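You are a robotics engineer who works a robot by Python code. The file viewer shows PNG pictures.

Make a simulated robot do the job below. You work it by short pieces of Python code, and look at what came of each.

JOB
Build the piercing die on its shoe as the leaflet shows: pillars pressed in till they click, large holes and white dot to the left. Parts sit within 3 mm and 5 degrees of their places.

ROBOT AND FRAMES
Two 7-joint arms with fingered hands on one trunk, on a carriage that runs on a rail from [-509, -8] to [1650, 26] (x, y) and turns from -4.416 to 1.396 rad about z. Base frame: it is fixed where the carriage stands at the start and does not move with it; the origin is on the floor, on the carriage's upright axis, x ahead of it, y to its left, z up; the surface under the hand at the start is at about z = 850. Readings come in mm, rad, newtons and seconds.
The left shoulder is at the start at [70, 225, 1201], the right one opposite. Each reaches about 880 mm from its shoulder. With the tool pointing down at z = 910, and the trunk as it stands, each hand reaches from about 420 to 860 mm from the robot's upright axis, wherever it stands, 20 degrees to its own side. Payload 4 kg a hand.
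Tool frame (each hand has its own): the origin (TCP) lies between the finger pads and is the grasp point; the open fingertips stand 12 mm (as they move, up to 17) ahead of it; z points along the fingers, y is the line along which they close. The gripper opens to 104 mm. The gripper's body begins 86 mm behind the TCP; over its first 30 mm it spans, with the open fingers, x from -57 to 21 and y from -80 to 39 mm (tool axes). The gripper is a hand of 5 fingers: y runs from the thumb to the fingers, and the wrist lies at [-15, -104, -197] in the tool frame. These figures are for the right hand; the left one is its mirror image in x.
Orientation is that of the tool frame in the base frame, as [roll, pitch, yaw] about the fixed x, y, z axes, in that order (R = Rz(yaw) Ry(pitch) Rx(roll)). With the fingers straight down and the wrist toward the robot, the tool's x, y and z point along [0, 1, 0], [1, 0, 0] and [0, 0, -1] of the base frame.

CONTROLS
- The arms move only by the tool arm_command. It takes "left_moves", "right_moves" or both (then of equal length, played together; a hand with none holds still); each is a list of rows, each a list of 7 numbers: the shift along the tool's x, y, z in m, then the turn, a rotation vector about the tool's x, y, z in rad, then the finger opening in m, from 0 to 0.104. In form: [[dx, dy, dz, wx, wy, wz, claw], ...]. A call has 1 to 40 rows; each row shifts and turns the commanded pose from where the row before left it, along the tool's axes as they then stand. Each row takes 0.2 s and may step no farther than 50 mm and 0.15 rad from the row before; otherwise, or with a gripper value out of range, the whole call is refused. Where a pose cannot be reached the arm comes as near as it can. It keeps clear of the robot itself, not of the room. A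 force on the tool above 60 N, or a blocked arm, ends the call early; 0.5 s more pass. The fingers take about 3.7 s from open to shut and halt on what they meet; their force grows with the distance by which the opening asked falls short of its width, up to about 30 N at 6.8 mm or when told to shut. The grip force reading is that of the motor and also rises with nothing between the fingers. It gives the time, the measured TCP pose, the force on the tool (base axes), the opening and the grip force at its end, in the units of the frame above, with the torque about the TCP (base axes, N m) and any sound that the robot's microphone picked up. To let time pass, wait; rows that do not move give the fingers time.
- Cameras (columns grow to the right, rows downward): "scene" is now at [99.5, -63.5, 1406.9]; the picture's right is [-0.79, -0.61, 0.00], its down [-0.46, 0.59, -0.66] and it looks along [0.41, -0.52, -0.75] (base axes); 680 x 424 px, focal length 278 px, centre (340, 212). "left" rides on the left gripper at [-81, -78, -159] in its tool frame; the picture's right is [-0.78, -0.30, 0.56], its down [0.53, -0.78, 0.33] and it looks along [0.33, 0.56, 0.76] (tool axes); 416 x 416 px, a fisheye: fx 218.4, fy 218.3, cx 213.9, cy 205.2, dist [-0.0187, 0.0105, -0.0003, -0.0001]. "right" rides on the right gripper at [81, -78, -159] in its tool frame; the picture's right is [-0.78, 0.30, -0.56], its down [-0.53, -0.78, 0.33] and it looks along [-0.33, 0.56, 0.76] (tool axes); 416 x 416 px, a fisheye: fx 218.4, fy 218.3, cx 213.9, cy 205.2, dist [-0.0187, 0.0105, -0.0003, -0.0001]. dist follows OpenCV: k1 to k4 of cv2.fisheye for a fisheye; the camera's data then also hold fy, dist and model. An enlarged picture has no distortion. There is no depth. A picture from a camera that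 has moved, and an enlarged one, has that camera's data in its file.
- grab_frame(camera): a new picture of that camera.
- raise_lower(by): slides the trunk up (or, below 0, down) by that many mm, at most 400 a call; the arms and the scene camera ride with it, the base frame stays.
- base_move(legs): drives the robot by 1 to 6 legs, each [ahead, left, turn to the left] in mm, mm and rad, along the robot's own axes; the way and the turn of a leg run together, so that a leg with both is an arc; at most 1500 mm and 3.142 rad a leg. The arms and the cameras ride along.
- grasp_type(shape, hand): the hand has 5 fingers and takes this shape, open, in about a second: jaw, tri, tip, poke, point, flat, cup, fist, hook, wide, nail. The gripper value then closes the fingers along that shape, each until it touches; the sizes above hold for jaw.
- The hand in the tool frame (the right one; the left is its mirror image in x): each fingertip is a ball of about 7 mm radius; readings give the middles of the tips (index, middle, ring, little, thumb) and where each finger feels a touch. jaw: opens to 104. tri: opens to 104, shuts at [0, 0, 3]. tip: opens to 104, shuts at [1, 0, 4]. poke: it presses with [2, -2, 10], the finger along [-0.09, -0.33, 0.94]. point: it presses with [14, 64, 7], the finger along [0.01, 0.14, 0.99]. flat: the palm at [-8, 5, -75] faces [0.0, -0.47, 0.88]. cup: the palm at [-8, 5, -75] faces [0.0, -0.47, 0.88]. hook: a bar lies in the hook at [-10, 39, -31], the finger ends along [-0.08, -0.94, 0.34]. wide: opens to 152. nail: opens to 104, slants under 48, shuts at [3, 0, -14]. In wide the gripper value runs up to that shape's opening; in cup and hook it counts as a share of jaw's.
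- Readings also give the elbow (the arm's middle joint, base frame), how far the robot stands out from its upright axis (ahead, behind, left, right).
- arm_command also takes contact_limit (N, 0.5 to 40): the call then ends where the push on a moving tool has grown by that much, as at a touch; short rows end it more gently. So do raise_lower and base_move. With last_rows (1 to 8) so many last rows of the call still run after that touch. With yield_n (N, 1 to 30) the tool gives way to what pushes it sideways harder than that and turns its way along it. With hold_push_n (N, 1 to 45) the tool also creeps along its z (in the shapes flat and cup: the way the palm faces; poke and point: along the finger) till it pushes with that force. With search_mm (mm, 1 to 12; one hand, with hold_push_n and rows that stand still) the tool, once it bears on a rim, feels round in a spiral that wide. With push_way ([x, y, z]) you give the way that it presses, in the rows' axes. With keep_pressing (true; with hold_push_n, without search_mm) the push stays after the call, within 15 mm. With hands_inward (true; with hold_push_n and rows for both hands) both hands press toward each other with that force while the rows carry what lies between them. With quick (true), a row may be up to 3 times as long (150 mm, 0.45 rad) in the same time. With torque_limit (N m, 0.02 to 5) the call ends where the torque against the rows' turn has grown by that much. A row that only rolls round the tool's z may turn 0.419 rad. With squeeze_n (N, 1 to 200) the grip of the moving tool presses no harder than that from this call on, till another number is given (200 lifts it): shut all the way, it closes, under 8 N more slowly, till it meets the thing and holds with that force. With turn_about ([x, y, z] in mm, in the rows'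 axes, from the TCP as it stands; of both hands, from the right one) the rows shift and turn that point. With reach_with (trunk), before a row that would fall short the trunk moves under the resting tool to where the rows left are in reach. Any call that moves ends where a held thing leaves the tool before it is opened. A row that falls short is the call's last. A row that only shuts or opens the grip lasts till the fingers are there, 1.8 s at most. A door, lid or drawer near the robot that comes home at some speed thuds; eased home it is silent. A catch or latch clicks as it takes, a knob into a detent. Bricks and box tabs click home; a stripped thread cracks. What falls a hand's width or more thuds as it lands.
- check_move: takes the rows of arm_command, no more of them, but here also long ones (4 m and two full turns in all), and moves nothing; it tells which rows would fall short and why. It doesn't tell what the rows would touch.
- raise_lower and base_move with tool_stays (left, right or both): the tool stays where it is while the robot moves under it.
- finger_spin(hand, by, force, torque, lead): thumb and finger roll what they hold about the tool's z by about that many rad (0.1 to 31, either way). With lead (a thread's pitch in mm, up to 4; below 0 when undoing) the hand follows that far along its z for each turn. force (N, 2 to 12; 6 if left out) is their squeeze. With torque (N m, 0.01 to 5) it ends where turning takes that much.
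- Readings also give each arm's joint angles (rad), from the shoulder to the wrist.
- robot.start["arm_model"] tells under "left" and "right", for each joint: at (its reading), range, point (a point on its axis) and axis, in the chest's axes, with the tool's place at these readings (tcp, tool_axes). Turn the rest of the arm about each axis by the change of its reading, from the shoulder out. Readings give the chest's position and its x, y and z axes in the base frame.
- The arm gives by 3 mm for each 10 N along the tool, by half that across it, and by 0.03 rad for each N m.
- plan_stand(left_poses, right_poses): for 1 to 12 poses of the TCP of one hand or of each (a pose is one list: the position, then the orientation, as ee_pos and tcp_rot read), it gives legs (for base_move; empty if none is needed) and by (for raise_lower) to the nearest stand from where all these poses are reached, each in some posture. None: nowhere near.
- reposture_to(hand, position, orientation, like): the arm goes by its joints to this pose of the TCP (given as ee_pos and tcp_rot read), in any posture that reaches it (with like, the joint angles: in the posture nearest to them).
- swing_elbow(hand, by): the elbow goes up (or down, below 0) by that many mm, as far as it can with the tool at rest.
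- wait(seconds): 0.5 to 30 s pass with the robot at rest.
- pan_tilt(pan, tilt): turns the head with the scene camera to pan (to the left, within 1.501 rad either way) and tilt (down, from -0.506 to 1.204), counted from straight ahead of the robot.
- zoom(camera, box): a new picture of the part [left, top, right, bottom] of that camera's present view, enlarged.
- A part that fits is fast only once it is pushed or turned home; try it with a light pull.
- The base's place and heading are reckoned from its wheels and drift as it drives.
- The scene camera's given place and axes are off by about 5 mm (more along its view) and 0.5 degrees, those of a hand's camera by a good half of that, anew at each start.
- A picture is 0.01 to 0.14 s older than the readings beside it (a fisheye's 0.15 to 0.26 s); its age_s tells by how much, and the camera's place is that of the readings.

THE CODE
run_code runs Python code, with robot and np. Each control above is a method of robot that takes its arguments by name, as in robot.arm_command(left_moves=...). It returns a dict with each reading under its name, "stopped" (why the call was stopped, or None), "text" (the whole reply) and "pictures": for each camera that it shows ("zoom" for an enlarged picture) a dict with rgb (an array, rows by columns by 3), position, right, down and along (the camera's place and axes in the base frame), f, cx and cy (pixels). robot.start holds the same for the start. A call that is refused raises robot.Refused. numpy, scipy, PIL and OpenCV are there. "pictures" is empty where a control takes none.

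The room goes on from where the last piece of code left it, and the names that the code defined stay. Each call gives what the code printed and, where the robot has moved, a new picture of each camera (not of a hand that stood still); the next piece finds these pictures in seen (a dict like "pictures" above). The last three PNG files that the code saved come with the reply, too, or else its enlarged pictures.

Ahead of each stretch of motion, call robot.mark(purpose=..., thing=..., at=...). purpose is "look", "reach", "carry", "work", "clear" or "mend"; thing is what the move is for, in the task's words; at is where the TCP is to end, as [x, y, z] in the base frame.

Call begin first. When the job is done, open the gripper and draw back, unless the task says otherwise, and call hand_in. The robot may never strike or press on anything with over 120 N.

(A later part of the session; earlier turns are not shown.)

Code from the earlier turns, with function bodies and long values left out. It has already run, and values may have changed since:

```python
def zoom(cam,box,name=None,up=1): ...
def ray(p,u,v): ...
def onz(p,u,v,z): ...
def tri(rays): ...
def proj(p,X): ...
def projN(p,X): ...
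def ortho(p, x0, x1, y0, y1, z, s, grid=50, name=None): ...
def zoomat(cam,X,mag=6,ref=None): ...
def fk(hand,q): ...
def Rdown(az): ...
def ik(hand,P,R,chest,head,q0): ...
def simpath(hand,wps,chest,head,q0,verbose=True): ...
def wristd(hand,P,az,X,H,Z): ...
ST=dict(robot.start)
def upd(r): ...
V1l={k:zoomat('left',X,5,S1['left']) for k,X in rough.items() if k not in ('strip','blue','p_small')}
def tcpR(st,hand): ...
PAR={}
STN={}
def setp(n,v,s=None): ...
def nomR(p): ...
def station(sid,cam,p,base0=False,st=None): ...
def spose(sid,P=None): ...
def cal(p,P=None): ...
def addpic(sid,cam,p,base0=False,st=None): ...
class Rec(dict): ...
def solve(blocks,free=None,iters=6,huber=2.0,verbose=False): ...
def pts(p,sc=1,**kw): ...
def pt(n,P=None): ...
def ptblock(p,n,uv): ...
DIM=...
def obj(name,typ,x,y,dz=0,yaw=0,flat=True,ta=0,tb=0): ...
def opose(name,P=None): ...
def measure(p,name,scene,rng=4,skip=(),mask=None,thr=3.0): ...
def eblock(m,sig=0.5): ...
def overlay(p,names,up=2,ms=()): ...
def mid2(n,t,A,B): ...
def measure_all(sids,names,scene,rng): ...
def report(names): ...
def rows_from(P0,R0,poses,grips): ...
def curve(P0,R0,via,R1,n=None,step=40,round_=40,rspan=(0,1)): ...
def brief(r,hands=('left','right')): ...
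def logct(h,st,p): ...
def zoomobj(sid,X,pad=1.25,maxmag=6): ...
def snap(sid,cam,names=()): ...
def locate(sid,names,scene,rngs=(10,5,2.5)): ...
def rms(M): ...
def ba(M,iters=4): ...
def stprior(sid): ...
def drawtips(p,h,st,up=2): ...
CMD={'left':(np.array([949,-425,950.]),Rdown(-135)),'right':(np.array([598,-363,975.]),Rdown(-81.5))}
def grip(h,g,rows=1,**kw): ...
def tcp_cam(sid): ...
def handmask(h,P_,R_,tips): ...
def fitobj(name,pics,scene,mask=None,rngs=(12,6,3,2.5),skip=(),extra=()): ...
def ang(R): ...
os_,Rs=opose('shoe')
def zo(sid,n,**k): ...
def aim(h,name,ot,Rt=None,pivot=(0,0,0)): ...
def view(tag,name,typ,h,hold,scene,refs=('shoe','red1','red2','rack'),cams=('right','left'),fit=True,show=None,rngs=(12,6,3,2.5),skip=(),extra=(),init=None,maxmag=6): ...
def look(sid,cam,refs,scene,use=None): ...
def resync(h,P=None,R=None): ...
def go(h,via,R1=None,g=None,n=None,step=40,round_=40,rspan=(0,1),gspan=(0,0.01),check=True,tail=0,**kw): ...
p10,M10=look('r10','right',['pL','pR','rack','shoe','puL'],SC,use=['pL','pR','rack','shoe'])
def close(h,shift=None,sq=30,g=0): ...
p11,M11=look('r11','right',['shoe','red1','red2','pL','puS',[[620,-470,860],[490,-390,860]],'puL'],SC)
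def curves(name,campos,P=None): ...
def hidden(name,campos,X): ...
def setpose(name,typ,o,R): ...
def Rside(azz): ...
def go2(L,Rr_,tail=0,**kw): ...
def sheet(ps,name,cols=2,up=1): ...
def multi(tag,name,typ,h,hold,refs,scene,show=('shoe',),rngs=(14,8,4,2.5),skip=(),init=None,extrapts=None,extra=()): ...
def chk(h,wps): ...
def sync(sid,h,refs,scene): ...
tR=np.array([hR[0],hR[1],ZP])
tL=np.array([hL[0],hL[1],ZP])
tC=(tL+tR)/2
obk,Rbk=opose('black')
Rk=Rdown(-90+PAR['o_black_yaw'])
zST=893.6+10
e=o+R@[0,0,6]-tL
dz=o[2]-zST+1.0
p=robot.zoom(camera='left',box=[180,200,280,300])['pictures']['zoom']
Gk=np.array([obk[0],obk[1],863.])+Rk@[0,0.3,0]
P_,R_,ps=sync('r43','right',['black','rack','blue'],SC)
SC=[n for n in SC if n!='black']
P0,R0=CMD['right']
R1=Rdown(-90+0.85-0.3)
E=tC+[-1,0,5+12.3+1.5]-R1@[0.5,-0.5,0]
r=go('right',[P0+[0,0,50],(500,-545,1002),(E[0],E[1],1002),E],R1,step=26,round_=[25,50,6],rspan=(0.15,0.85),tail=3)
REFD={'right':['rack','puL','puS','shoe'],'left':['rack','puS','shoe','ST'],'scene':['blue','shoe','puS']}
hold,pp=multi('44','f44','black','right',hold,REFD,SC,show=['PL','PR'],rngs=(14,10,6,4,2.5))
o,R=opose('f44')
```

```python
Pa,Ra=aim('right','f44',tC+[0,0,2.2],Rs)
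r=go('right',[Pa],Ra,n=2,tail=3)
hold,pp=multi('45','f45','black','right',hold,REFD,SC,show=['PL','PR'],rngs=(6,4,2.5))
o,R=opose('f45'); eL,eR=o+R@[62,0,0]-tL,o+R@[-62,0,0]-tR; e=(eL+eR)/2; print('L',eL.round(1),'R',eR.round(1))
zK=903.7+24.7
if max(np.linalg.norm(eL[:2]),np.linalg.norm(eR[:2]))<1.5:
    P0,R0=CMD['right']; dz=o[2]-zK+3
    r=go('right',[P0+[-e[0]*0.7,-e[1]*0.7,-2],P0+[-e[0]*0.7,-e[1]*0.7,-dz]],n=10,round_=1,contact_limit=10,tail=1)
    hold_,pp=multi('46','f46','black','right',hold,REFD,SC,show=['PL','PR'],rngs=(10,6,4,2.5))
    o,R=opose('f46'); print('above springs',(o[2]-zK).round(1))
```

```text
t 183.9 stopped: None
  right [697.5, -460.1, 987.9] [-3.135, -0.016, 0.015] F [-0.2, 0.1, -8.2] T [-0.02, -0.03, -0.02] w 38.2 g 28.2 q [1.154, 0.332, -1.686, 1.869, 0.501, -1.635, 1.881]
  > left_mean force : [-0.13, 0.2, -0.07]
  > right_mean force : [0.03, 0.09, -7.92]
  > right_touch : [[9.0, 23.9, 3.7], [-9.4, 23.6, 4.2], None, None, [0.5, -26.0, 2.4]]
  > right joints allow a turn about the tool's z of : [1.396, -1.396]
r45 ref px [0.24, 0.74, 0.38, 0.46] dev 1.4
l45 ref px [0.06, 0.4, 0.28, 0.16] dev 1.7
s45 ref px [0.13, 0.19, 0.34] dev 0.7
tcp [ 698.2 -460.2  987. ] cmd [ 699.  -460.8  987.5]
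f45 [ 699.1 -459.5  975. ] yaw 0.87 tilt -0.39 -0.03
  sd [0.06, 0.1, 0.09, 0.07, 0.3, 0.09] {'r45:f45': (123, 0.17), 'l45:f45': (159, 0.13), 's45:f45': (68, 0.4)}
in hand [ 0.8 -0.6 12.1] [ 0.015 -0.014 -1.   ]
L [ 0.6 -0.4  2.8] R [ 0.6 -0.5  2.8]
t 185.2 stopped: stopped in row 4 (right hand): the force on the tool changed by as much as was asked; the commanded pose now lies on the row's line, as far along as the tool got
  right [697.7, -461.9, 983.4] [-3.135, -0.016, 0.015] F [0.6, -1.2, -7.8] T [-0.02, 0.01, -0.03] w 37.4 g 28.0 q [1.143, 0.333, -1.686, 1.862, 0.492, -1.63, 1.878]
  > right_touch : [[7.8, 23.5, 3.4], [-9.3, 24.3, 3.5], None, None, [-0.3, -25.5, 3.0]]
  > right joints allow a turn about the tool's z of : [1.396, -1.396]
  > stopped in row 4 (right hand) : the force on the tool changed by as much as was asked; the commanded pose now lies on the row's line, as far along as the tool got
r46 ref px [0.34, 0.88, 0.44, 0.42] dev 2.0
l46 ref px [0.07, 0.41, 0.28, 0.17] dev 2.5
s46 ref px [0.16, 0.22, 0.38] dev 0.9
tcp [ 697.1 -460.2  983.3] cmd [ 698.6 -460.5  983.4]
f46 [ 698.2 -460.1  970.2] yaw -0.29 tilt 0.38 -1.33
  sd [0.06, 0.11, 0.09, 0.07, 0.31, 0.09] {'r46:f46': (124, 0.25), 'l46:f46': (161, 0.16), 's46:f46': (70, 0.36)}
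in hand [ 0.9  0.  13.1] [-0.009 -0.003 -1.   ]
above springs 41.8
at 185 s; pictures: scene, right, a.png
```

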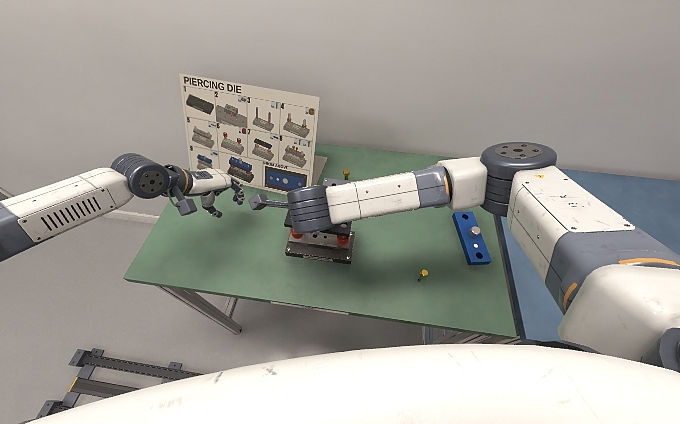

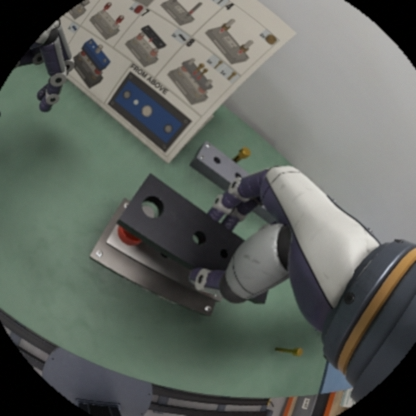

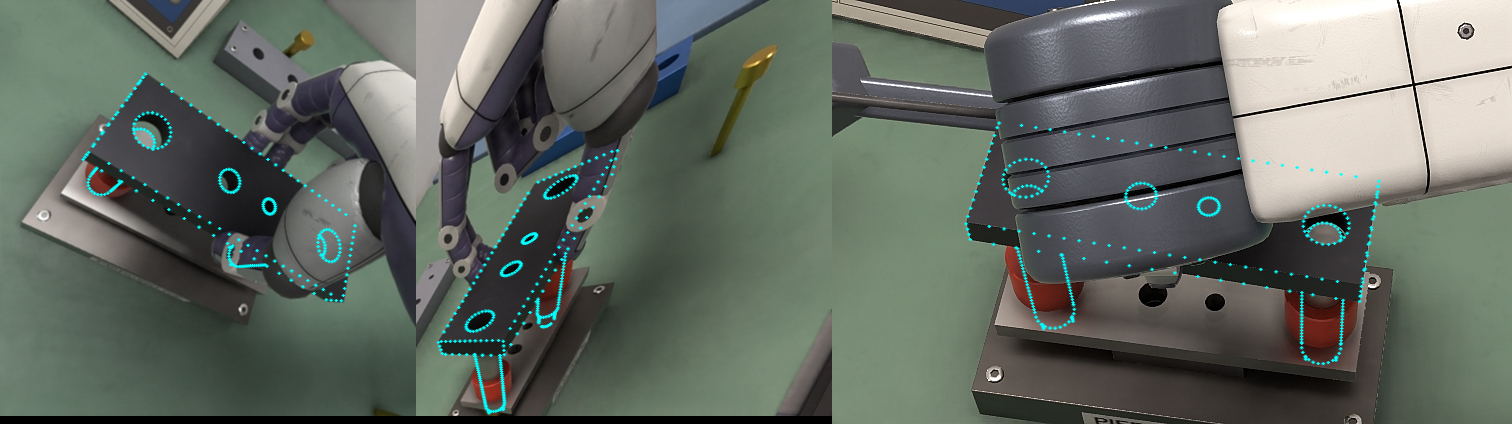

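```python
Pa,Ra=aim('right','f46',tC+[0,0,-1.0],Rs); print(Pa.round(1),CMD['right'][0].round(1))
r=go('right',[Pa],Ra,n=3,tail=3)
hold,pp=multi('47','f47','black','right',hold_,REFD,SC,show=['PL','PR'],rngs=(10,6,4,2.5))
o,R=opose('f47'); eL,eR=o+R@[62,0,0]-tL,o+R@[-62,0,0]-tR; e=(eL+eR)/2; print('L',eL.round(1),'R',eR.round(1))
```

```text
[ 699.3 -459.3  984.4] [ 698.6 -460.5  983.4]
t 186.4 stopped: None
  right [696.8, -458.9, 984.1] [-3.137, 0.003, 0.032] F [0.0, 0.2, -7.2] T [-0.01, 0.03, -0.01] w 37.4 g 27.7 q [1.15, 0.323, -1.689, 1.861, 0.499, -1.642, 1.859]
  > left_mean force : [0.24, 0.01, -0.24]
  > right_mean force : [0.44, -0.06, -7.71]
  > right_touch : [[8.2, 23.8, 4.2], [-9.0, 23.9, 4.5], None, None, [0.3, -26.0, 3.0]]
  > right joints allow a turn about the tool's z of : [1.396, -1.396]
r47 ref px [0.35, 0.77, 0.38, 0.29] dev 0.8
l47 ref px [0.07, 0.38, 0.21, 0.12] dev 1.8
s47 ref px [0.14, 0.24, 0.35] dev 0.7
tcp [ 697.9 -458.9  984.6] cmd [ 699.3 -459.3  984.4]
f47 [ 698.3 -458.4  972.1] yaw 1.58 tilt 0.36 -0.57
  sd [0.06, 0.1, 0.09, 0.07, 0.3, 0.09] {'r47:f47': (123, 0.21), 'l47:f47': (160, 0.14), 's47:f47': (68, 0.24)}
in hand [ 0.5 -0.4 12.5] [-0.015 -0.    -1.   ]
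L [-0.3  1.4  0.6] R [-0.2 -0.2 -0.6]
at 186 s; pictures: scene, a.png
```

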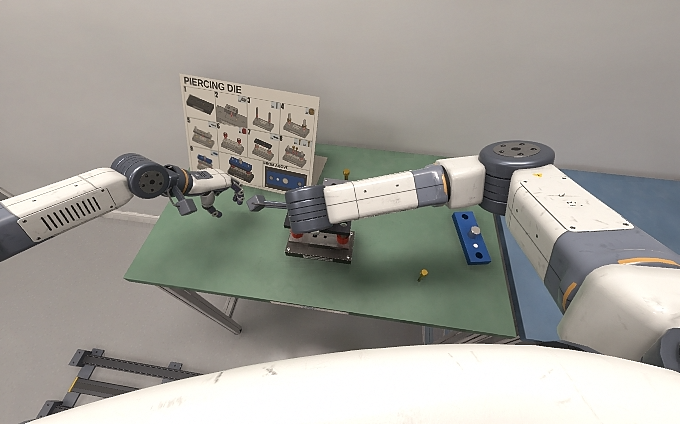

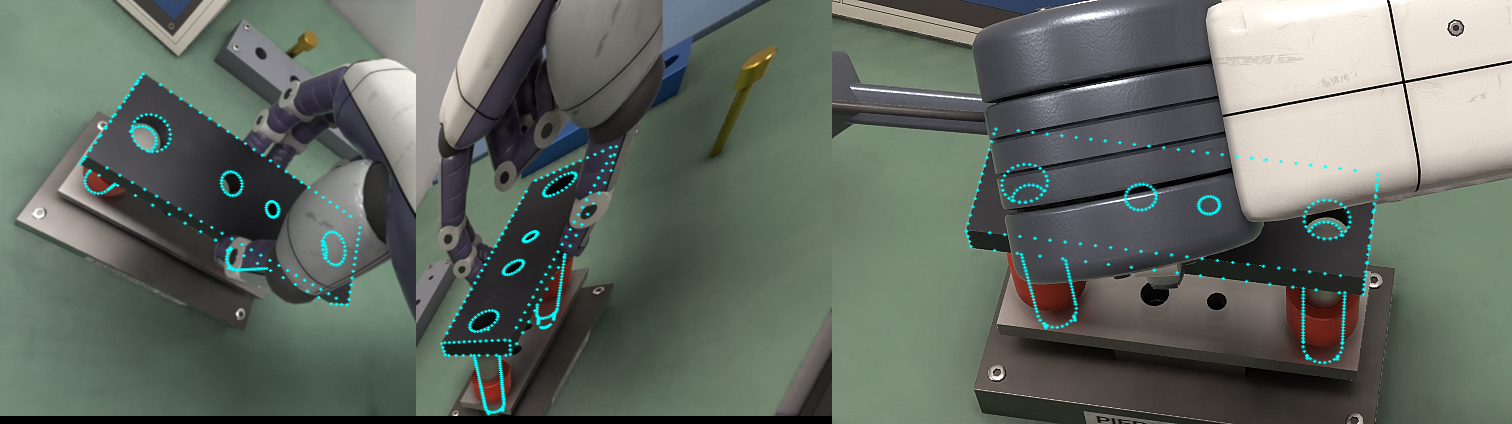

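```python
Pa,Ra=aim('right','f47',tC+[0,0,0.0],Rs)
r=go('right',[Pa,Pa-[0,0,9]],Ra,n=9,round_=0.2,rspan=(0,0.08),contact_limit=9,tail=3)
hold,pp=multi('48','f48','black','right',hold,REFD,SC,show=['PL','PR'],rngs=(10,6,4,2.5))
o,R=opose('f48'); eL,eR=o+R@[62,0,0]-tL,o+R@[-62,0,0]-tR; e=(eL+eR)/2; print('L',eL.round(1),'R',eR.round(1))
```

```text
t 189.6 stopped: None
  right [698.6, -459.9, 976.0] [3.136, 0.015, 0.023] F [0.4, -2.1, -7.8] T [-0.01, 0.03, -0.07] w 37.0 g 28.2 q [1.136, 0.311, -1.7, 1.841, 0.478, -1.651, 1.868]
  > left_mean force : [0.23, 0.02, -0.13]
  > right_mean force : [0.02, -1.0, -7.53]
  > right_touch : [[8.8, 24.0, 3.7], [-8.1, 23.3, 4.3], None, None, [-0.2, -25.8, 3.5]]
  > right joints allow a turn about the tool's z of : [1.396, -1.396]
r48 ref px [0.32, 0.83, 0.41, 0.25] dev 1.5
l48 ref px [0.07, 0.4, 0.27, 0.15] dev 1.4
s48 ref px [0.16, 0.22, 0.37] dev 0.6
tcp [ 698.  -459.3  976.2] cmd [ 699.7 -459.8  975.4]
f48 [ 698.8 -459.   963.8] yaw 1.12 tilt -0.33 -0.61
  sd [0.07, 0.11, 0.1, 0.07, 0.32, 0.1] {'r48:f48': (120, 0.19), 'l48:f48': (158, 0.13), 's48:f48': (59, 0.4)}
in hand [ 1.  -0.4 12.4] [-0.026 -0.003 -1.   ]
L [ 0.2  0.4 -7.7] R [ 0.3 -0.2 -9. ]
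at 190 s; pictures: scene, right, a.png
```

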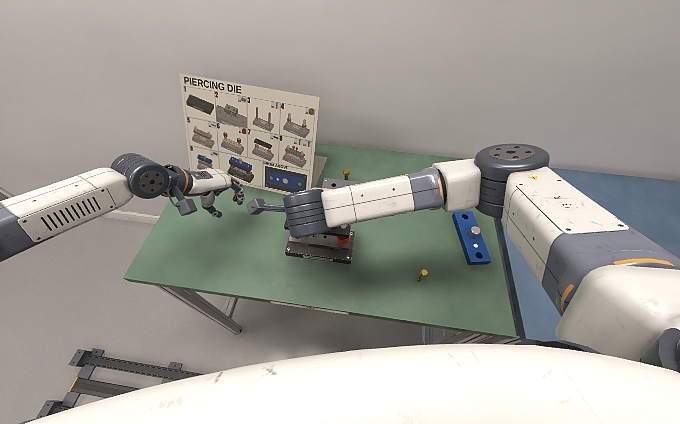

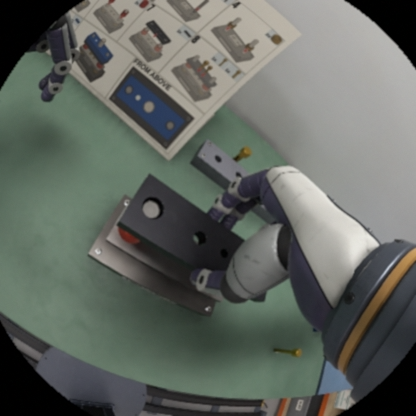

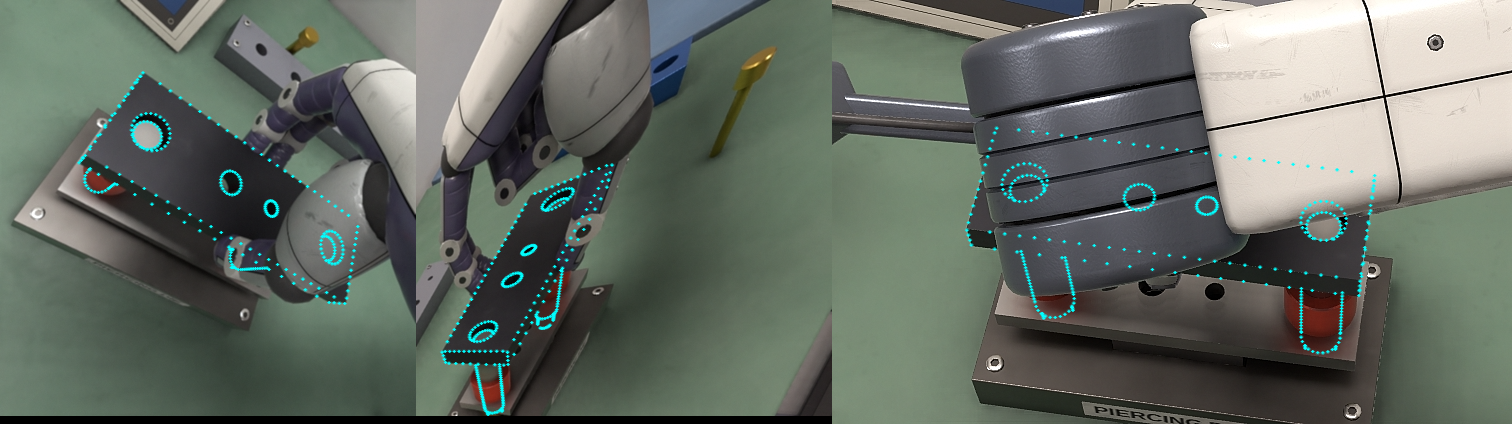

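```python
P0,R0=CMD['right']; dz=o[2]-zK+3.5
r=go('right',[P0+[-0.2,-0.3,-dz]],n=8,contact_limit=11,tail=2)
hold_,pp=multi('49','f49','black','right',hold,REFD,SC,show=['PL','PR'],rngs=(10,6,4,2.5))
o,R=opose('f49'); print('above springs',(o[2]-zK).round(1))
```

```text
t 192.2 stopped: stopped in row 10 (right hand): the force on the tool changed by as much as was asked; the commanded pose now lies on the row's line, as far along as the tool got
  right [697.7, -459.9, 941.0] [3.139, 0.016, 0.021] F [0.2, 0.2, -4.7] T [0.04, -0.03, -0.03] w 37.2 g 27.8 q [1.094, 0.297, -1.742, 1.772, 0.435, -1.585, 1.885]
  > left_mean force : [0.33, -0.04, -0.44]
  > right_mean force : [-1.58, -1.11, 2.55]
  > right_touch : [[9.4, 23.7, 4.3], [-8.4, 23.7, 4.4], None, None, [-0.2, -26.3, 2.9]]
  > right joints allow a turn about the tool's z of : [1.396, -1.571]
  > stopped in row 10 (right hand) : the force on the tool changed by as much as was asked; the commanded pose now lies on the row's line, as far along as the tool got
r49 ref px [0.34, 0.83, 0.43, 0.25] dev 1.1
l49 ref px [0.08, 0.38, 0.29, 0.29] dev 1.5
s49 ref px [0.15, 0.21, 0.34] dev 0.7
tcp [ 697.8 -459.1  941.4] cmd [ 699.5 -460.1  941. ]
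f49 [ 698.3 -458.5  929.3] yaw 0.71 tilt 0.06 0.52
  sd [0.08, 0.14, 0.15, 0.11, 0.38, 0.19] {'r49:f49': (112, 0.12), 'l49:f49': (130, 0.17), 's49:f49': (43, 0.42)}
in hand [ 0.7 -0.6 12.1] [-0.007  0.002 -1.   ]
above springs 0.9
at 192 s; pictures: scene, right, a.png
```

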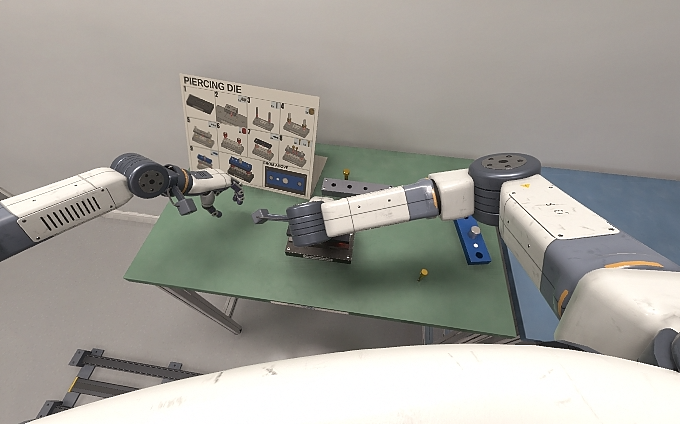

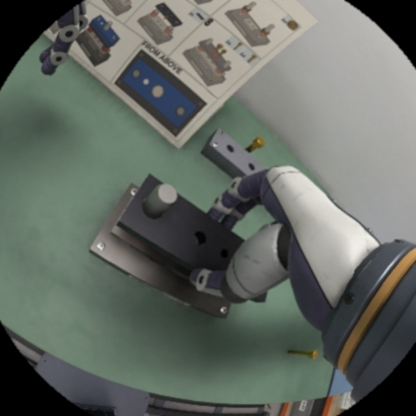

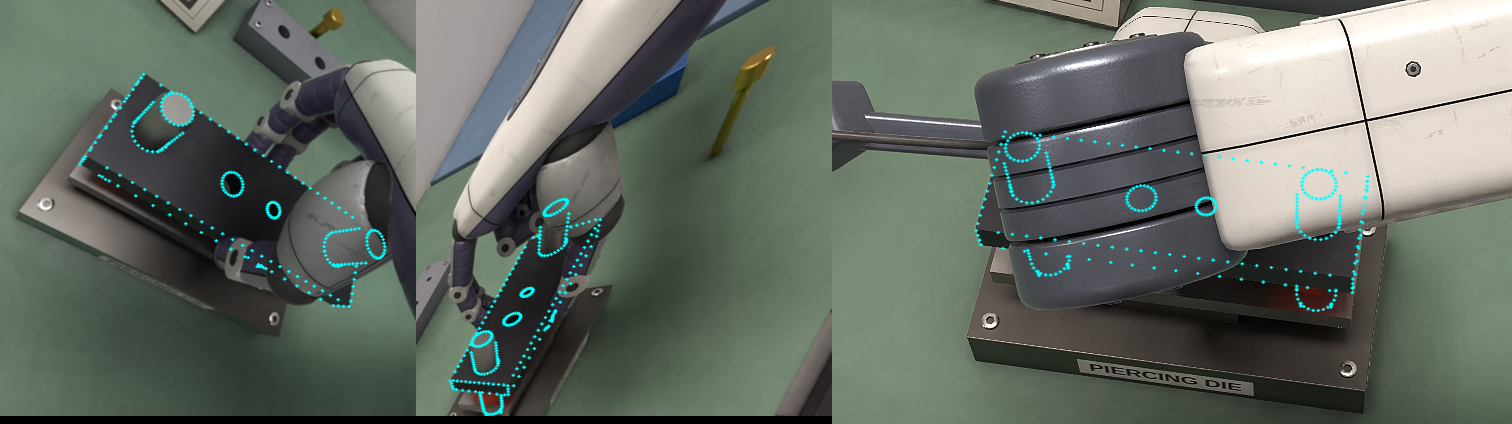

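```python
setpose('BK','black',np.array([tC[0],tC[1],zK]),Rs); SC=SC+['BK']
robot.mark(purpose='clear',thing='punch holder',at=[699,-460,990])
grip('right',59)
opl,_=opose('puL'); P0,R0=CMD['right']; Rg=Rdown(-70); G=np.array([opl[0],opl[1],851.2+53+3.7])-Rg@[0,1,0]
robot.mark(purpose='reach',thing='large punch',at=[float(v) for v in G])
go('right',[(P0[0],P0[1],978),(690,-560,975),(G[0],G[1],950),(G[0],G[1],930)],Rg,g=36,gspan=(0.25,0.5),round_=[12,30,10],step=30,rspan=(0.3,0.9),tail=3)
P_,R_,ps=sync('r50','right',['rack','shoe','BK','puL'],SC)
look('s50','scene',['shoe','rack','blue','puS'],SC); look('l50','left',['shoe','rack','ST','puL'],SC)
pp=[zo('s50','BK'),zo('l50','BK')]; fitobj('BK',pp,SC,rngs=(6,3,2.5))
pu=[ps[3],STN['l50']['pics'][3],zo('s50','puL'),p11[-1],p10[4],V1l['pill']]
locate('r50',['rack','shoe','BK'],SC)
fitobj('puL',pu,SC,rngs=(8,5,3,2.5),extra=('d_puL_D','d_puL_H','d_puL_d','d_puL_hh')); print({k:round(PAR['d_puL_'+k],2) for k in DIM['puL']})
opl,_=opose('puL'); P_,R_=tcp_cam('r50'); print('punch in tool',(R_.T@(opl-P_)).round(1))
sheet([overlay(p,['puL','rack'],1) for p in pu[:3]]+[overlay(p,['BK'],1) for p in pp]+[pu[0]],'a.png',3)
```

```text
t 194.2 stopped: None
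  right [697.9, -461.0, 939.8] [3.137, 0.016, 0.021] F [0.0, 0.1, -0.7] T [0.01, 0.01, 0.0] w 60.5 g 0.1 q [1.093, 0.297, -1.742, 1.765, 0.431, -1.58, 1.881]
  > left_mean force : [0.13, 0.08, -0.05]
  > right_mean force : [-0.2, -0.11, -0.53]
  > right joints allow a turn about the tool's z of : [1.396, -1.571]
  tips [[8.9, 37.1, 3.9], [-7.9, 37.6, 3.9], [-0.1, -37.9, 3.2]]
t 197.5 stopped: None
  right [660.8, -694.0, 930.6] [3.135, -0.002, 0.356] F [0.0, 0.1, 0.6] T [-0.01, -0.02, 0.02] w 35.2 g 0.0 q [1.194, 0.367, -1.669, 1.086, 0.756, -0.775, 1.052]
  > left_mean force : [-0.22, 0.45, -0.1]
  > right_mean force : [0.09, -0.05, 0.1]
  > right joints allow a turn about the tool's z of : [1.222, -0.349]
r50 ref px [0.15, 0.18, 0.76] dev 0.8 tcp [ 661.4 -694.8  929.7] az -69.53 tilt -0.25 -0.25 cmd [ 662.  -695.3  930. ]
s50 {'s50:shoe': (93, 0.16), 's50:rack': (144, 0.1), 's50:blue': (193, 0.14), 's50:puS': (82, 0.33)} [ 0.3 -0.1  0.2  0.2 -0.2  0.8]
l50 {'l50:shoe': (88, 0.24), 'l50:rack': (155, 0.14), 'l50:ST': (75, 0.11), 'l50:puL': (66, 0.8)} [ 1.1  0.4 -0.7  0.7  0.5  1.5]
tcp by camera [ 936.3 -469.8  970.7] az -121.79 tilt -0.14 0.01 | cmd [ 935. -470.  970.] az -122.00 tilt 0.00 -0.00
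BK [ 698.5 -458.9  929.1] yaw 0.97 tilt 0.00 -0.03
  sd [0.05, 0.09, 0.12, 0.08, 0.24, 0.13] {'s50:BK': (185, 0.17), 'l50:BK': (173, 0.15)}
puL [ 662.1 -695.7  851.2] yaw 0.00 tilt -0.00 0.00
  sd [0.03, 0.07, 0.02, 0.01, 0.01, 0.01] {'r50:puL': (67, 0.39), 'l50:puL': (66, 0.43), 's50:puL': (62, 0.43), 'r11:puL': (62, 0.14), 'r10:puL': (62, 0.35), 'l1:puL': (57, 1.38)}
{'D': np.float64(19.84), 'H': np.float64(58.4), 'd': np.float64(11.82), 'hh': np.float64(11.63)}
punch in tool [ 0.2  0.7 78.5]
at 198 s; pictures: scene, right, a.png
```

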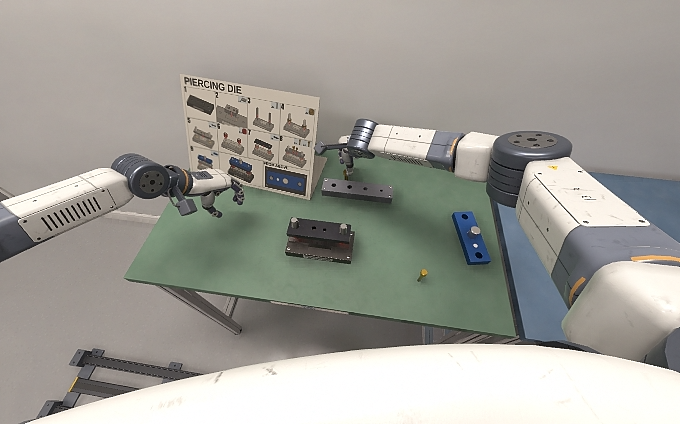

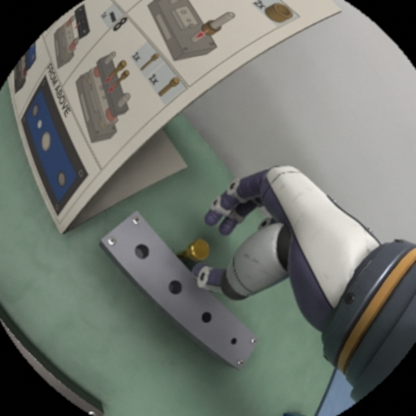

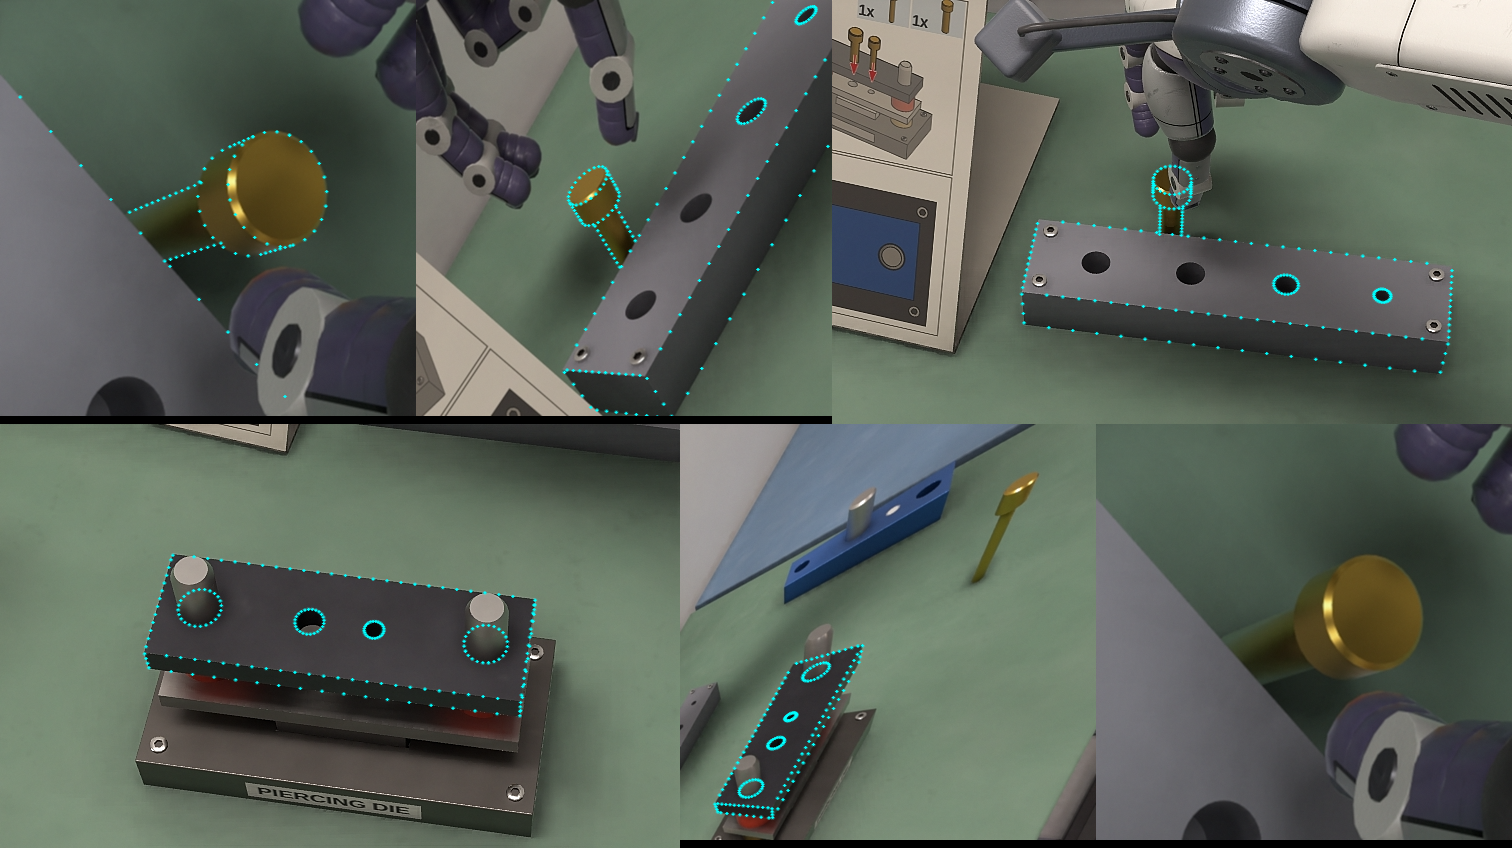

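```python
P0,R0=CMD['right']
go('right',[P0+[0,0,-22]],g=32,n=4,tail=3)
P_,R_,ps=sync('r51','right',['rack','shoe','puL'],SC); e=R_.T@(opl+[0,0,52.7]-P_); print('head in tool',e.round(1),ST['right_fingertips'])
if abs(e[0])<1.3 and abs(e[1]-0.8)<1.3 and abs(e[2]-3.6)<1.3:
    r=close('right',None,6)
p=zo('l50','puL'); STN['l50']['pics'].pop(); q=robot.zoom(camera='right',box=[160,215,240,295])['pictures']['zoom']; sheet([q,overlay(p,['puL'],1)],'a.png',2,1.7)
```

```text
t 199.0 stopped: None
  right [662.2, -695.6, 909.4] [3.137, -0.002, 0.358] F [-0.3, 0.4, 0.1] T [0.02, -0.02, 0.0] w 31.0 g 0.1 q [1.157, 0.337, -1.667, 1.018, 0.74, -0.733, 1.045]
  > left_mean force : [0.08, 0.09, 0.31]
  > right_mean force : [0.25, 0.15, -0.1]
  > right joints allow a turn about the tool's z of : [1.047, -0.349]
r51 ref px [0.18, 0.17, 0.52] dev 1.3 tcp [ 662.2 -695.3  907.7] az -69.62 tilt -0.22 -0.21 cmd [ 662.  -695.3  908. ]
head in tool [-0.2  0.3  3.9] [[7.7, 22.1, 3.8], [-8.3, 23.1, 4.6], [-25.0, -7.6, -55.4], [-36.4, -8.4, -62.4], [0.3, -23.5, 2.4]]
t 200.6 stopped: None
  right [662.1, -695.7, 909.5] [3.136, -0.002, 0.355] F [0.7, 0.3, -0.3] T [-0.01, -0.04, -0.01] w 12.7 g 6.0 q [1.157, 0.337, -1.667, 1.018, 0.74, -0.733, 1.045]
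  > left_mean force : [-0.27, 0.25, 0.03]
  > right_mean force : [0.13, 0.01, -0.09]
  > right_touch : [[5.6, 7.7, 3.4], [-7.0, 7.6, 3.6], None, None, [0.6, -10.5, 2.9]]
  > right joints allow a turn about the tool's z of : [1.047, -0.349]
  tips [[8.6, 12.6, 4.6], [-9.5, 13.1, 4.6], [0.7, -16.0, 3.3]]
at 201 s; pictures: scene, right, a.png
```

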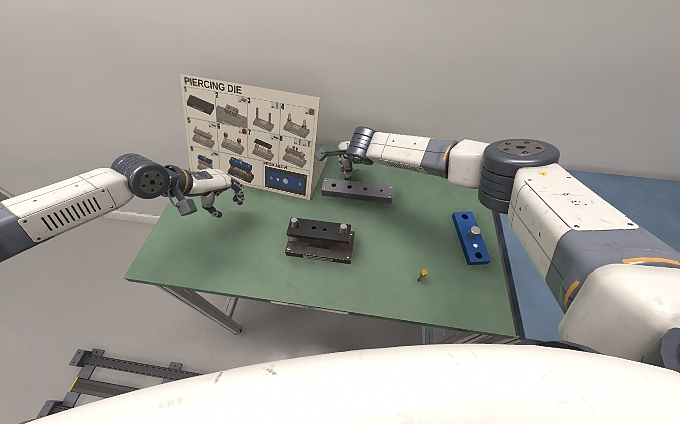

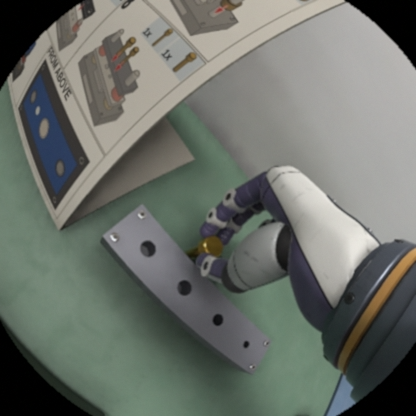

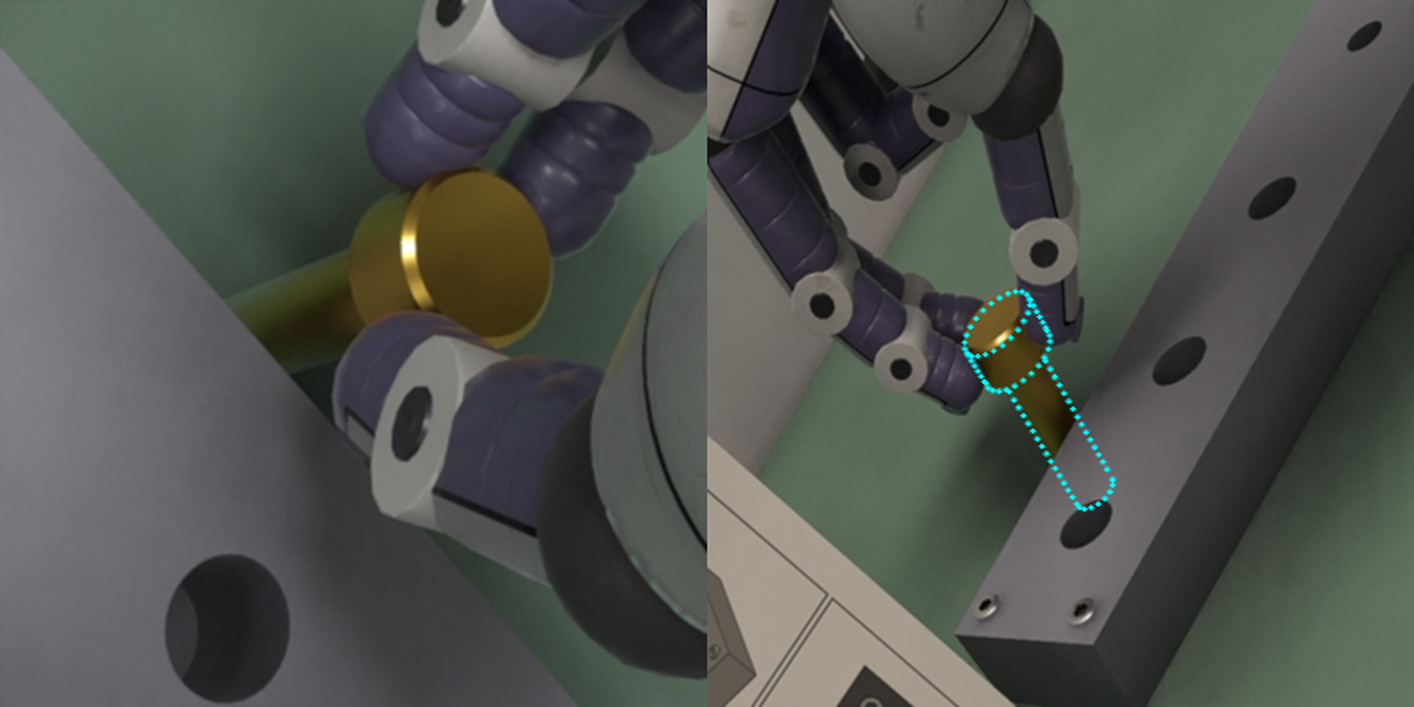

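```python
SC=[n for n in SC if n!='puL']
ok_,Rk_=opose('BK'); kB=ok_+Rk_@[14,0,PAR['d_black_H']]; kS=ok_+Rk_@[-14,0,PAR['d_black_H']]; print(kB.round(1),kS.round(1))
P0,R0=CMD['right']; E=P0+(kB-opl)+[0,0,4.5]
robot.mark(purpose='carry',thing='large punch',at=[float(kB[0]),float(kB[1]),954])
r=go('right',[P0+[0,0,55],(E[0]-12,E[1]-60,1012),(E[0],E[1],1012),E],step=22,round_=[18,30,4],tail=3)
hold=(np.array([0,0,56.5]),np.diag([1.,-1,-1]))
REFF={'right':['rack','BK','PL','shoe'],'left':['rack','BK','PL','PR','shoe'],'scene':['blue','shoe','puS','BK']}
hold,pp=multi('52','f52','puL','right',hold,REFF,SC,show=['BK'],extrapts=kB+np.array([[8,8,0],[-8,-8,0]]),rngs=(14,10,6,4,2.5))
o,R=opose('f52'); print('tip - hole',(o-kB).round(1))
sheet(pp[:2],'b.png',2,2)
```

```text
[ 712.5 -458.6  942.8] [ 684.5 -459.1  942.8]
t 205.0 stopped: None
  right [710.7, -459.0, 1004.9] [3.14, -0.004, 0.353] F [0.2, -0.6, -0.3] T [0.03, 0.02, 0.0] w 13.4 g 5.8 q [1.227, 0.389, -1.717, 1.925, 0.518, -1.428, 1.62]
  > left_mean force : [-0.15, 0.13, 0.05]
  > right_mean force : [0.09, 0.03, -0.82]
  > right_touch : [[5.4, 8.0, 3.4], [-5.4, 8.0, 4.2], None, None, [0.0, -9.8, 3.4]]
  > right joints allow a turn about the tool's z of : [1.745, -1.047]
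r52 ref px [0.28, 0.37, 0.32, 0.42] dev 0.7
l52 ref px [0.1, 0.26, 0.42, 1.38, 0.19] dev 1.6
s52 ref px [0.14, 0.29, 0.36, 0.24] dev 0.6
tcp [ 710.8 -458.2 1004.1] cmd [ 712.4 -458.3 1004.2]
f52 [ 710.3 -458.7  947.5] yaw 20.39 tilt -0.32 0.16
  sd [0.08, 0.1, 0.1, 0.01, 0.15, 0.11] {'r52:f52': (43, 0.41), 'l52:f52': (56, 0.54), 's52:f52': (10, 0.34)}
in hand [-0.9  0.2 56.6] [ 0.008 -0.003 -1.   ]
tip - hole [-2.3 -0.1  4.6]
at 205 s; pictures: scene, right, a.png, b.png
```

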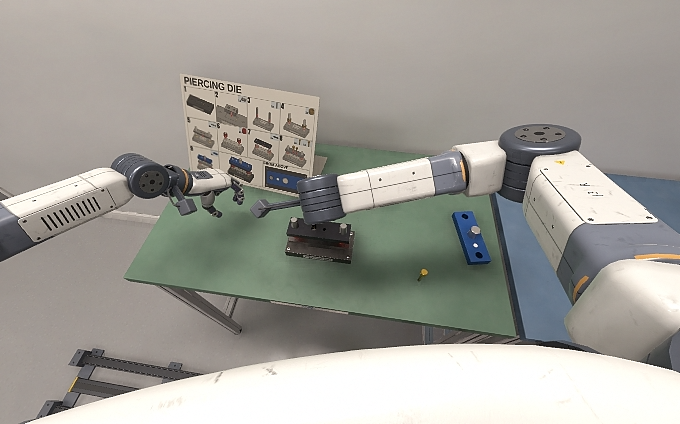

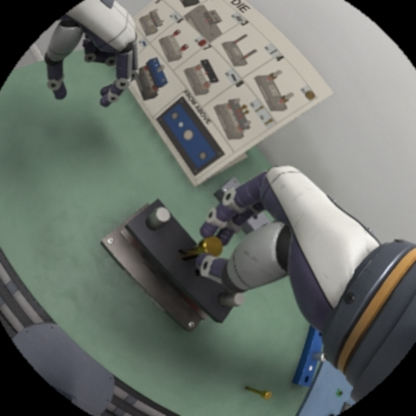

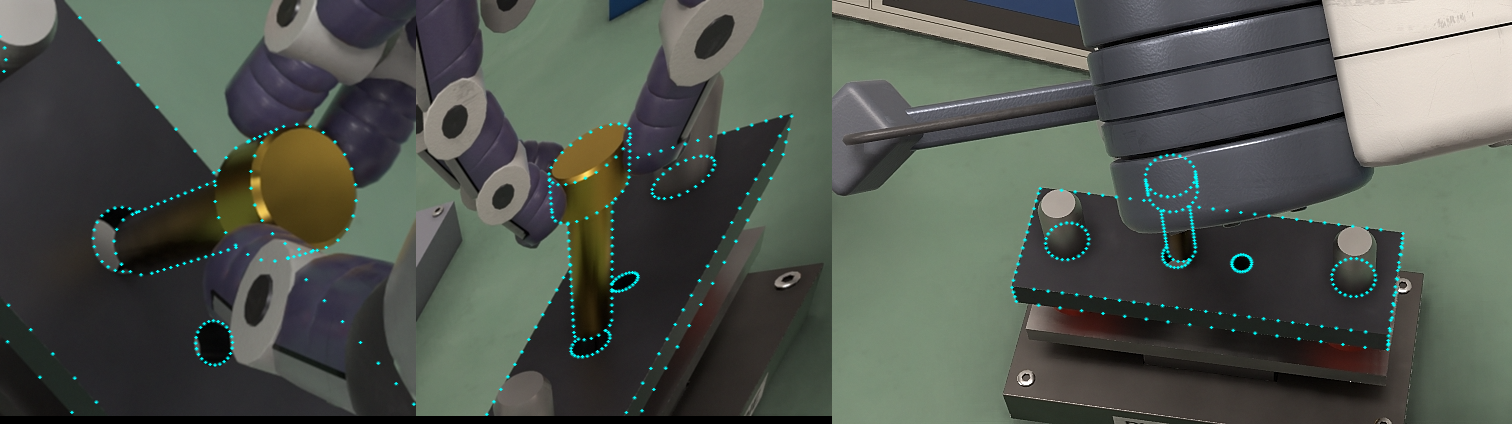

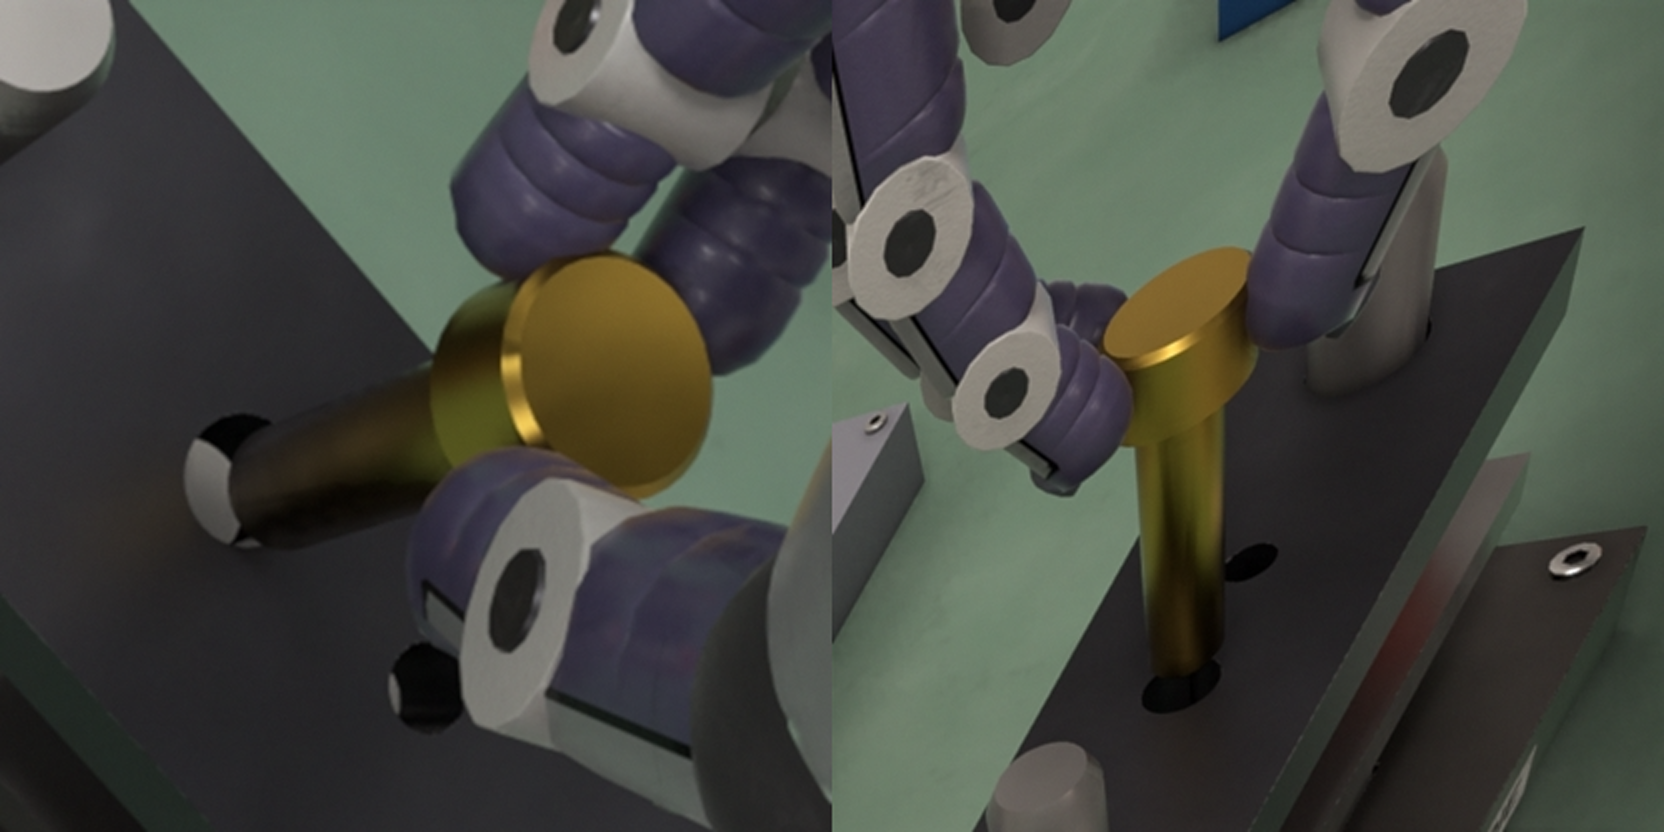

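```python
P0,R0=CMD['right']; e=o-kB
r=go('right',[P0-e+[0,0,1.8]],n=2,tail=3)
REFF={'right':['rack','BK','PL','shoe'],'left':['rack','BK','PL','shoe'],'scene':['blue','shoe','puS','BK']}
hold,pp=multi('53','f53','puL','right',hold,REFF,SC,show=['BK'],extrapts=kB+np.array([[8,8,0],[-8,-8,0]]),rngs=(6,4,2.5))
o,R=opose('f53'); e=o-kB; print('tip - hole',e.round(1))
if np.linalg.norm(e[:2])<0.9:
    P0,R0=CMD['right']; c_=np.array([-e[0],-e[1],0])*0.7
    r=go('right',[P0+c_+[0,0,-1.5],P0+c_+[0,0,-e[2]-45]],n=14,round_=0.5,contact_limit=3,tail=2)
    hold_,pp=multi('54','f54','puL','right',hold,REFF,SC,show=['BK'],extrapts=kB+np.array([[8,8,0],[-8,-8,0]]),rngs=(10,6,4,2.5))
    o,R=opose('f54'); print('neck - hole',(o+R@[0,0,46.8]-kB).round(1))
```

```text
t 206.2 stopped: None
  right [712.1, -459.0, 1000.5] [3.14, -0.004, 0.353] F [0.2, -0.9, -1.2] T [-0.04, 0.0, -0.01] w 12.6 g 5.8 q [1.222, 0.382, -1.719, 1.915, 0.513, -1.424, 1.62]
  > left_mean force : [-0.24, -0.37, 0.11]
  > right_mean force : [-0.21, -0.12, -0.8]
  > right_touch : [[5.8, 8.1, 4.4], [-5.6, 7.8, 5.0], None, None, [0.8, -10.2, 3.1]]
  > right joints allow a turn about the tool's z of : [1.745, -1.047]
r53 ref px [0.34, 0.4, 0.44, 0.27] dev 2.2
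l53 ref px [0.09, 0.26, 0.45, 0.2] dev 1.8
s53 ref px [0.14, 0.28, 0.4, 0.21] dev 0.6
tcp [ 712.9 -458.3 1001. ] cmd [ 714.6 -458.2 1001.3]
f53 [ 712.7 -459.4  944.2] yaw 20.36 tilt -1.03 0.19
  sd [0.08, 0.1, 0.1, 0.01, 0.14, 0.11] {'r53:f53': (46, 0.38), 'l53:f53': (58, 0.41), 's53:f53': (8, 0.48)}
in hand [-0.7  0.9 56.8] [ 0.013 -0.015 -1.   ]
tip - hole [ 0.2 -0.8  1.4]
t 209.8 stopped: None
  right [712.3, -457.8, 953.8] [3.14, -0.004, 0.353] F [-0.1, -0.9, -0.1] T [-0.01, -0.03, -0.03] w 13.1 g 5.8 q [1.138, 0.367, -1.756, 1.833, 0.419, -1.358, 1.634]
  > left_mean force : [0.22, 0.1, 0.04]
  > right_mean force : [-0.31, -0.42, -0.57]
  > right_touch : [[5.0, 8.5, 3.9], [-6.8, 8.4, 4.0], None, None, [-0.6, -9.9, 3.5]]
  > right joints allow a turn about the tool's z of : [1.745, -1.047]
r54 ref px [0.6, 0.5, 0.28, 0.22] dev 2.5
l54 ref px [0.08, 0.49, 0.47, 0.17] dev 2.0
s54 ref px [0.17, 0.26, 0.39, 0.45] dev 0.7
tcp [ 713.1 -457.8  954. ] cmd [ 714.5 -457.7  954.9]
f54 [ 712.4 -457.1  897.7] yaw 20.41 tilt 0.56 0.34
  sd [0.6, 0.62, 0.19, 0.01, 0.63, 0.6] {'r54:f54': (20, 0.41), 'l54:f54': (19, 0.58)}
in hand [-0.6 -0.9 56.2] [ 0.005  0.012 -1.   ]
neck - hole [0.1 1.  1.7]
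at 210 s; pictures: scene, right, a.png
```

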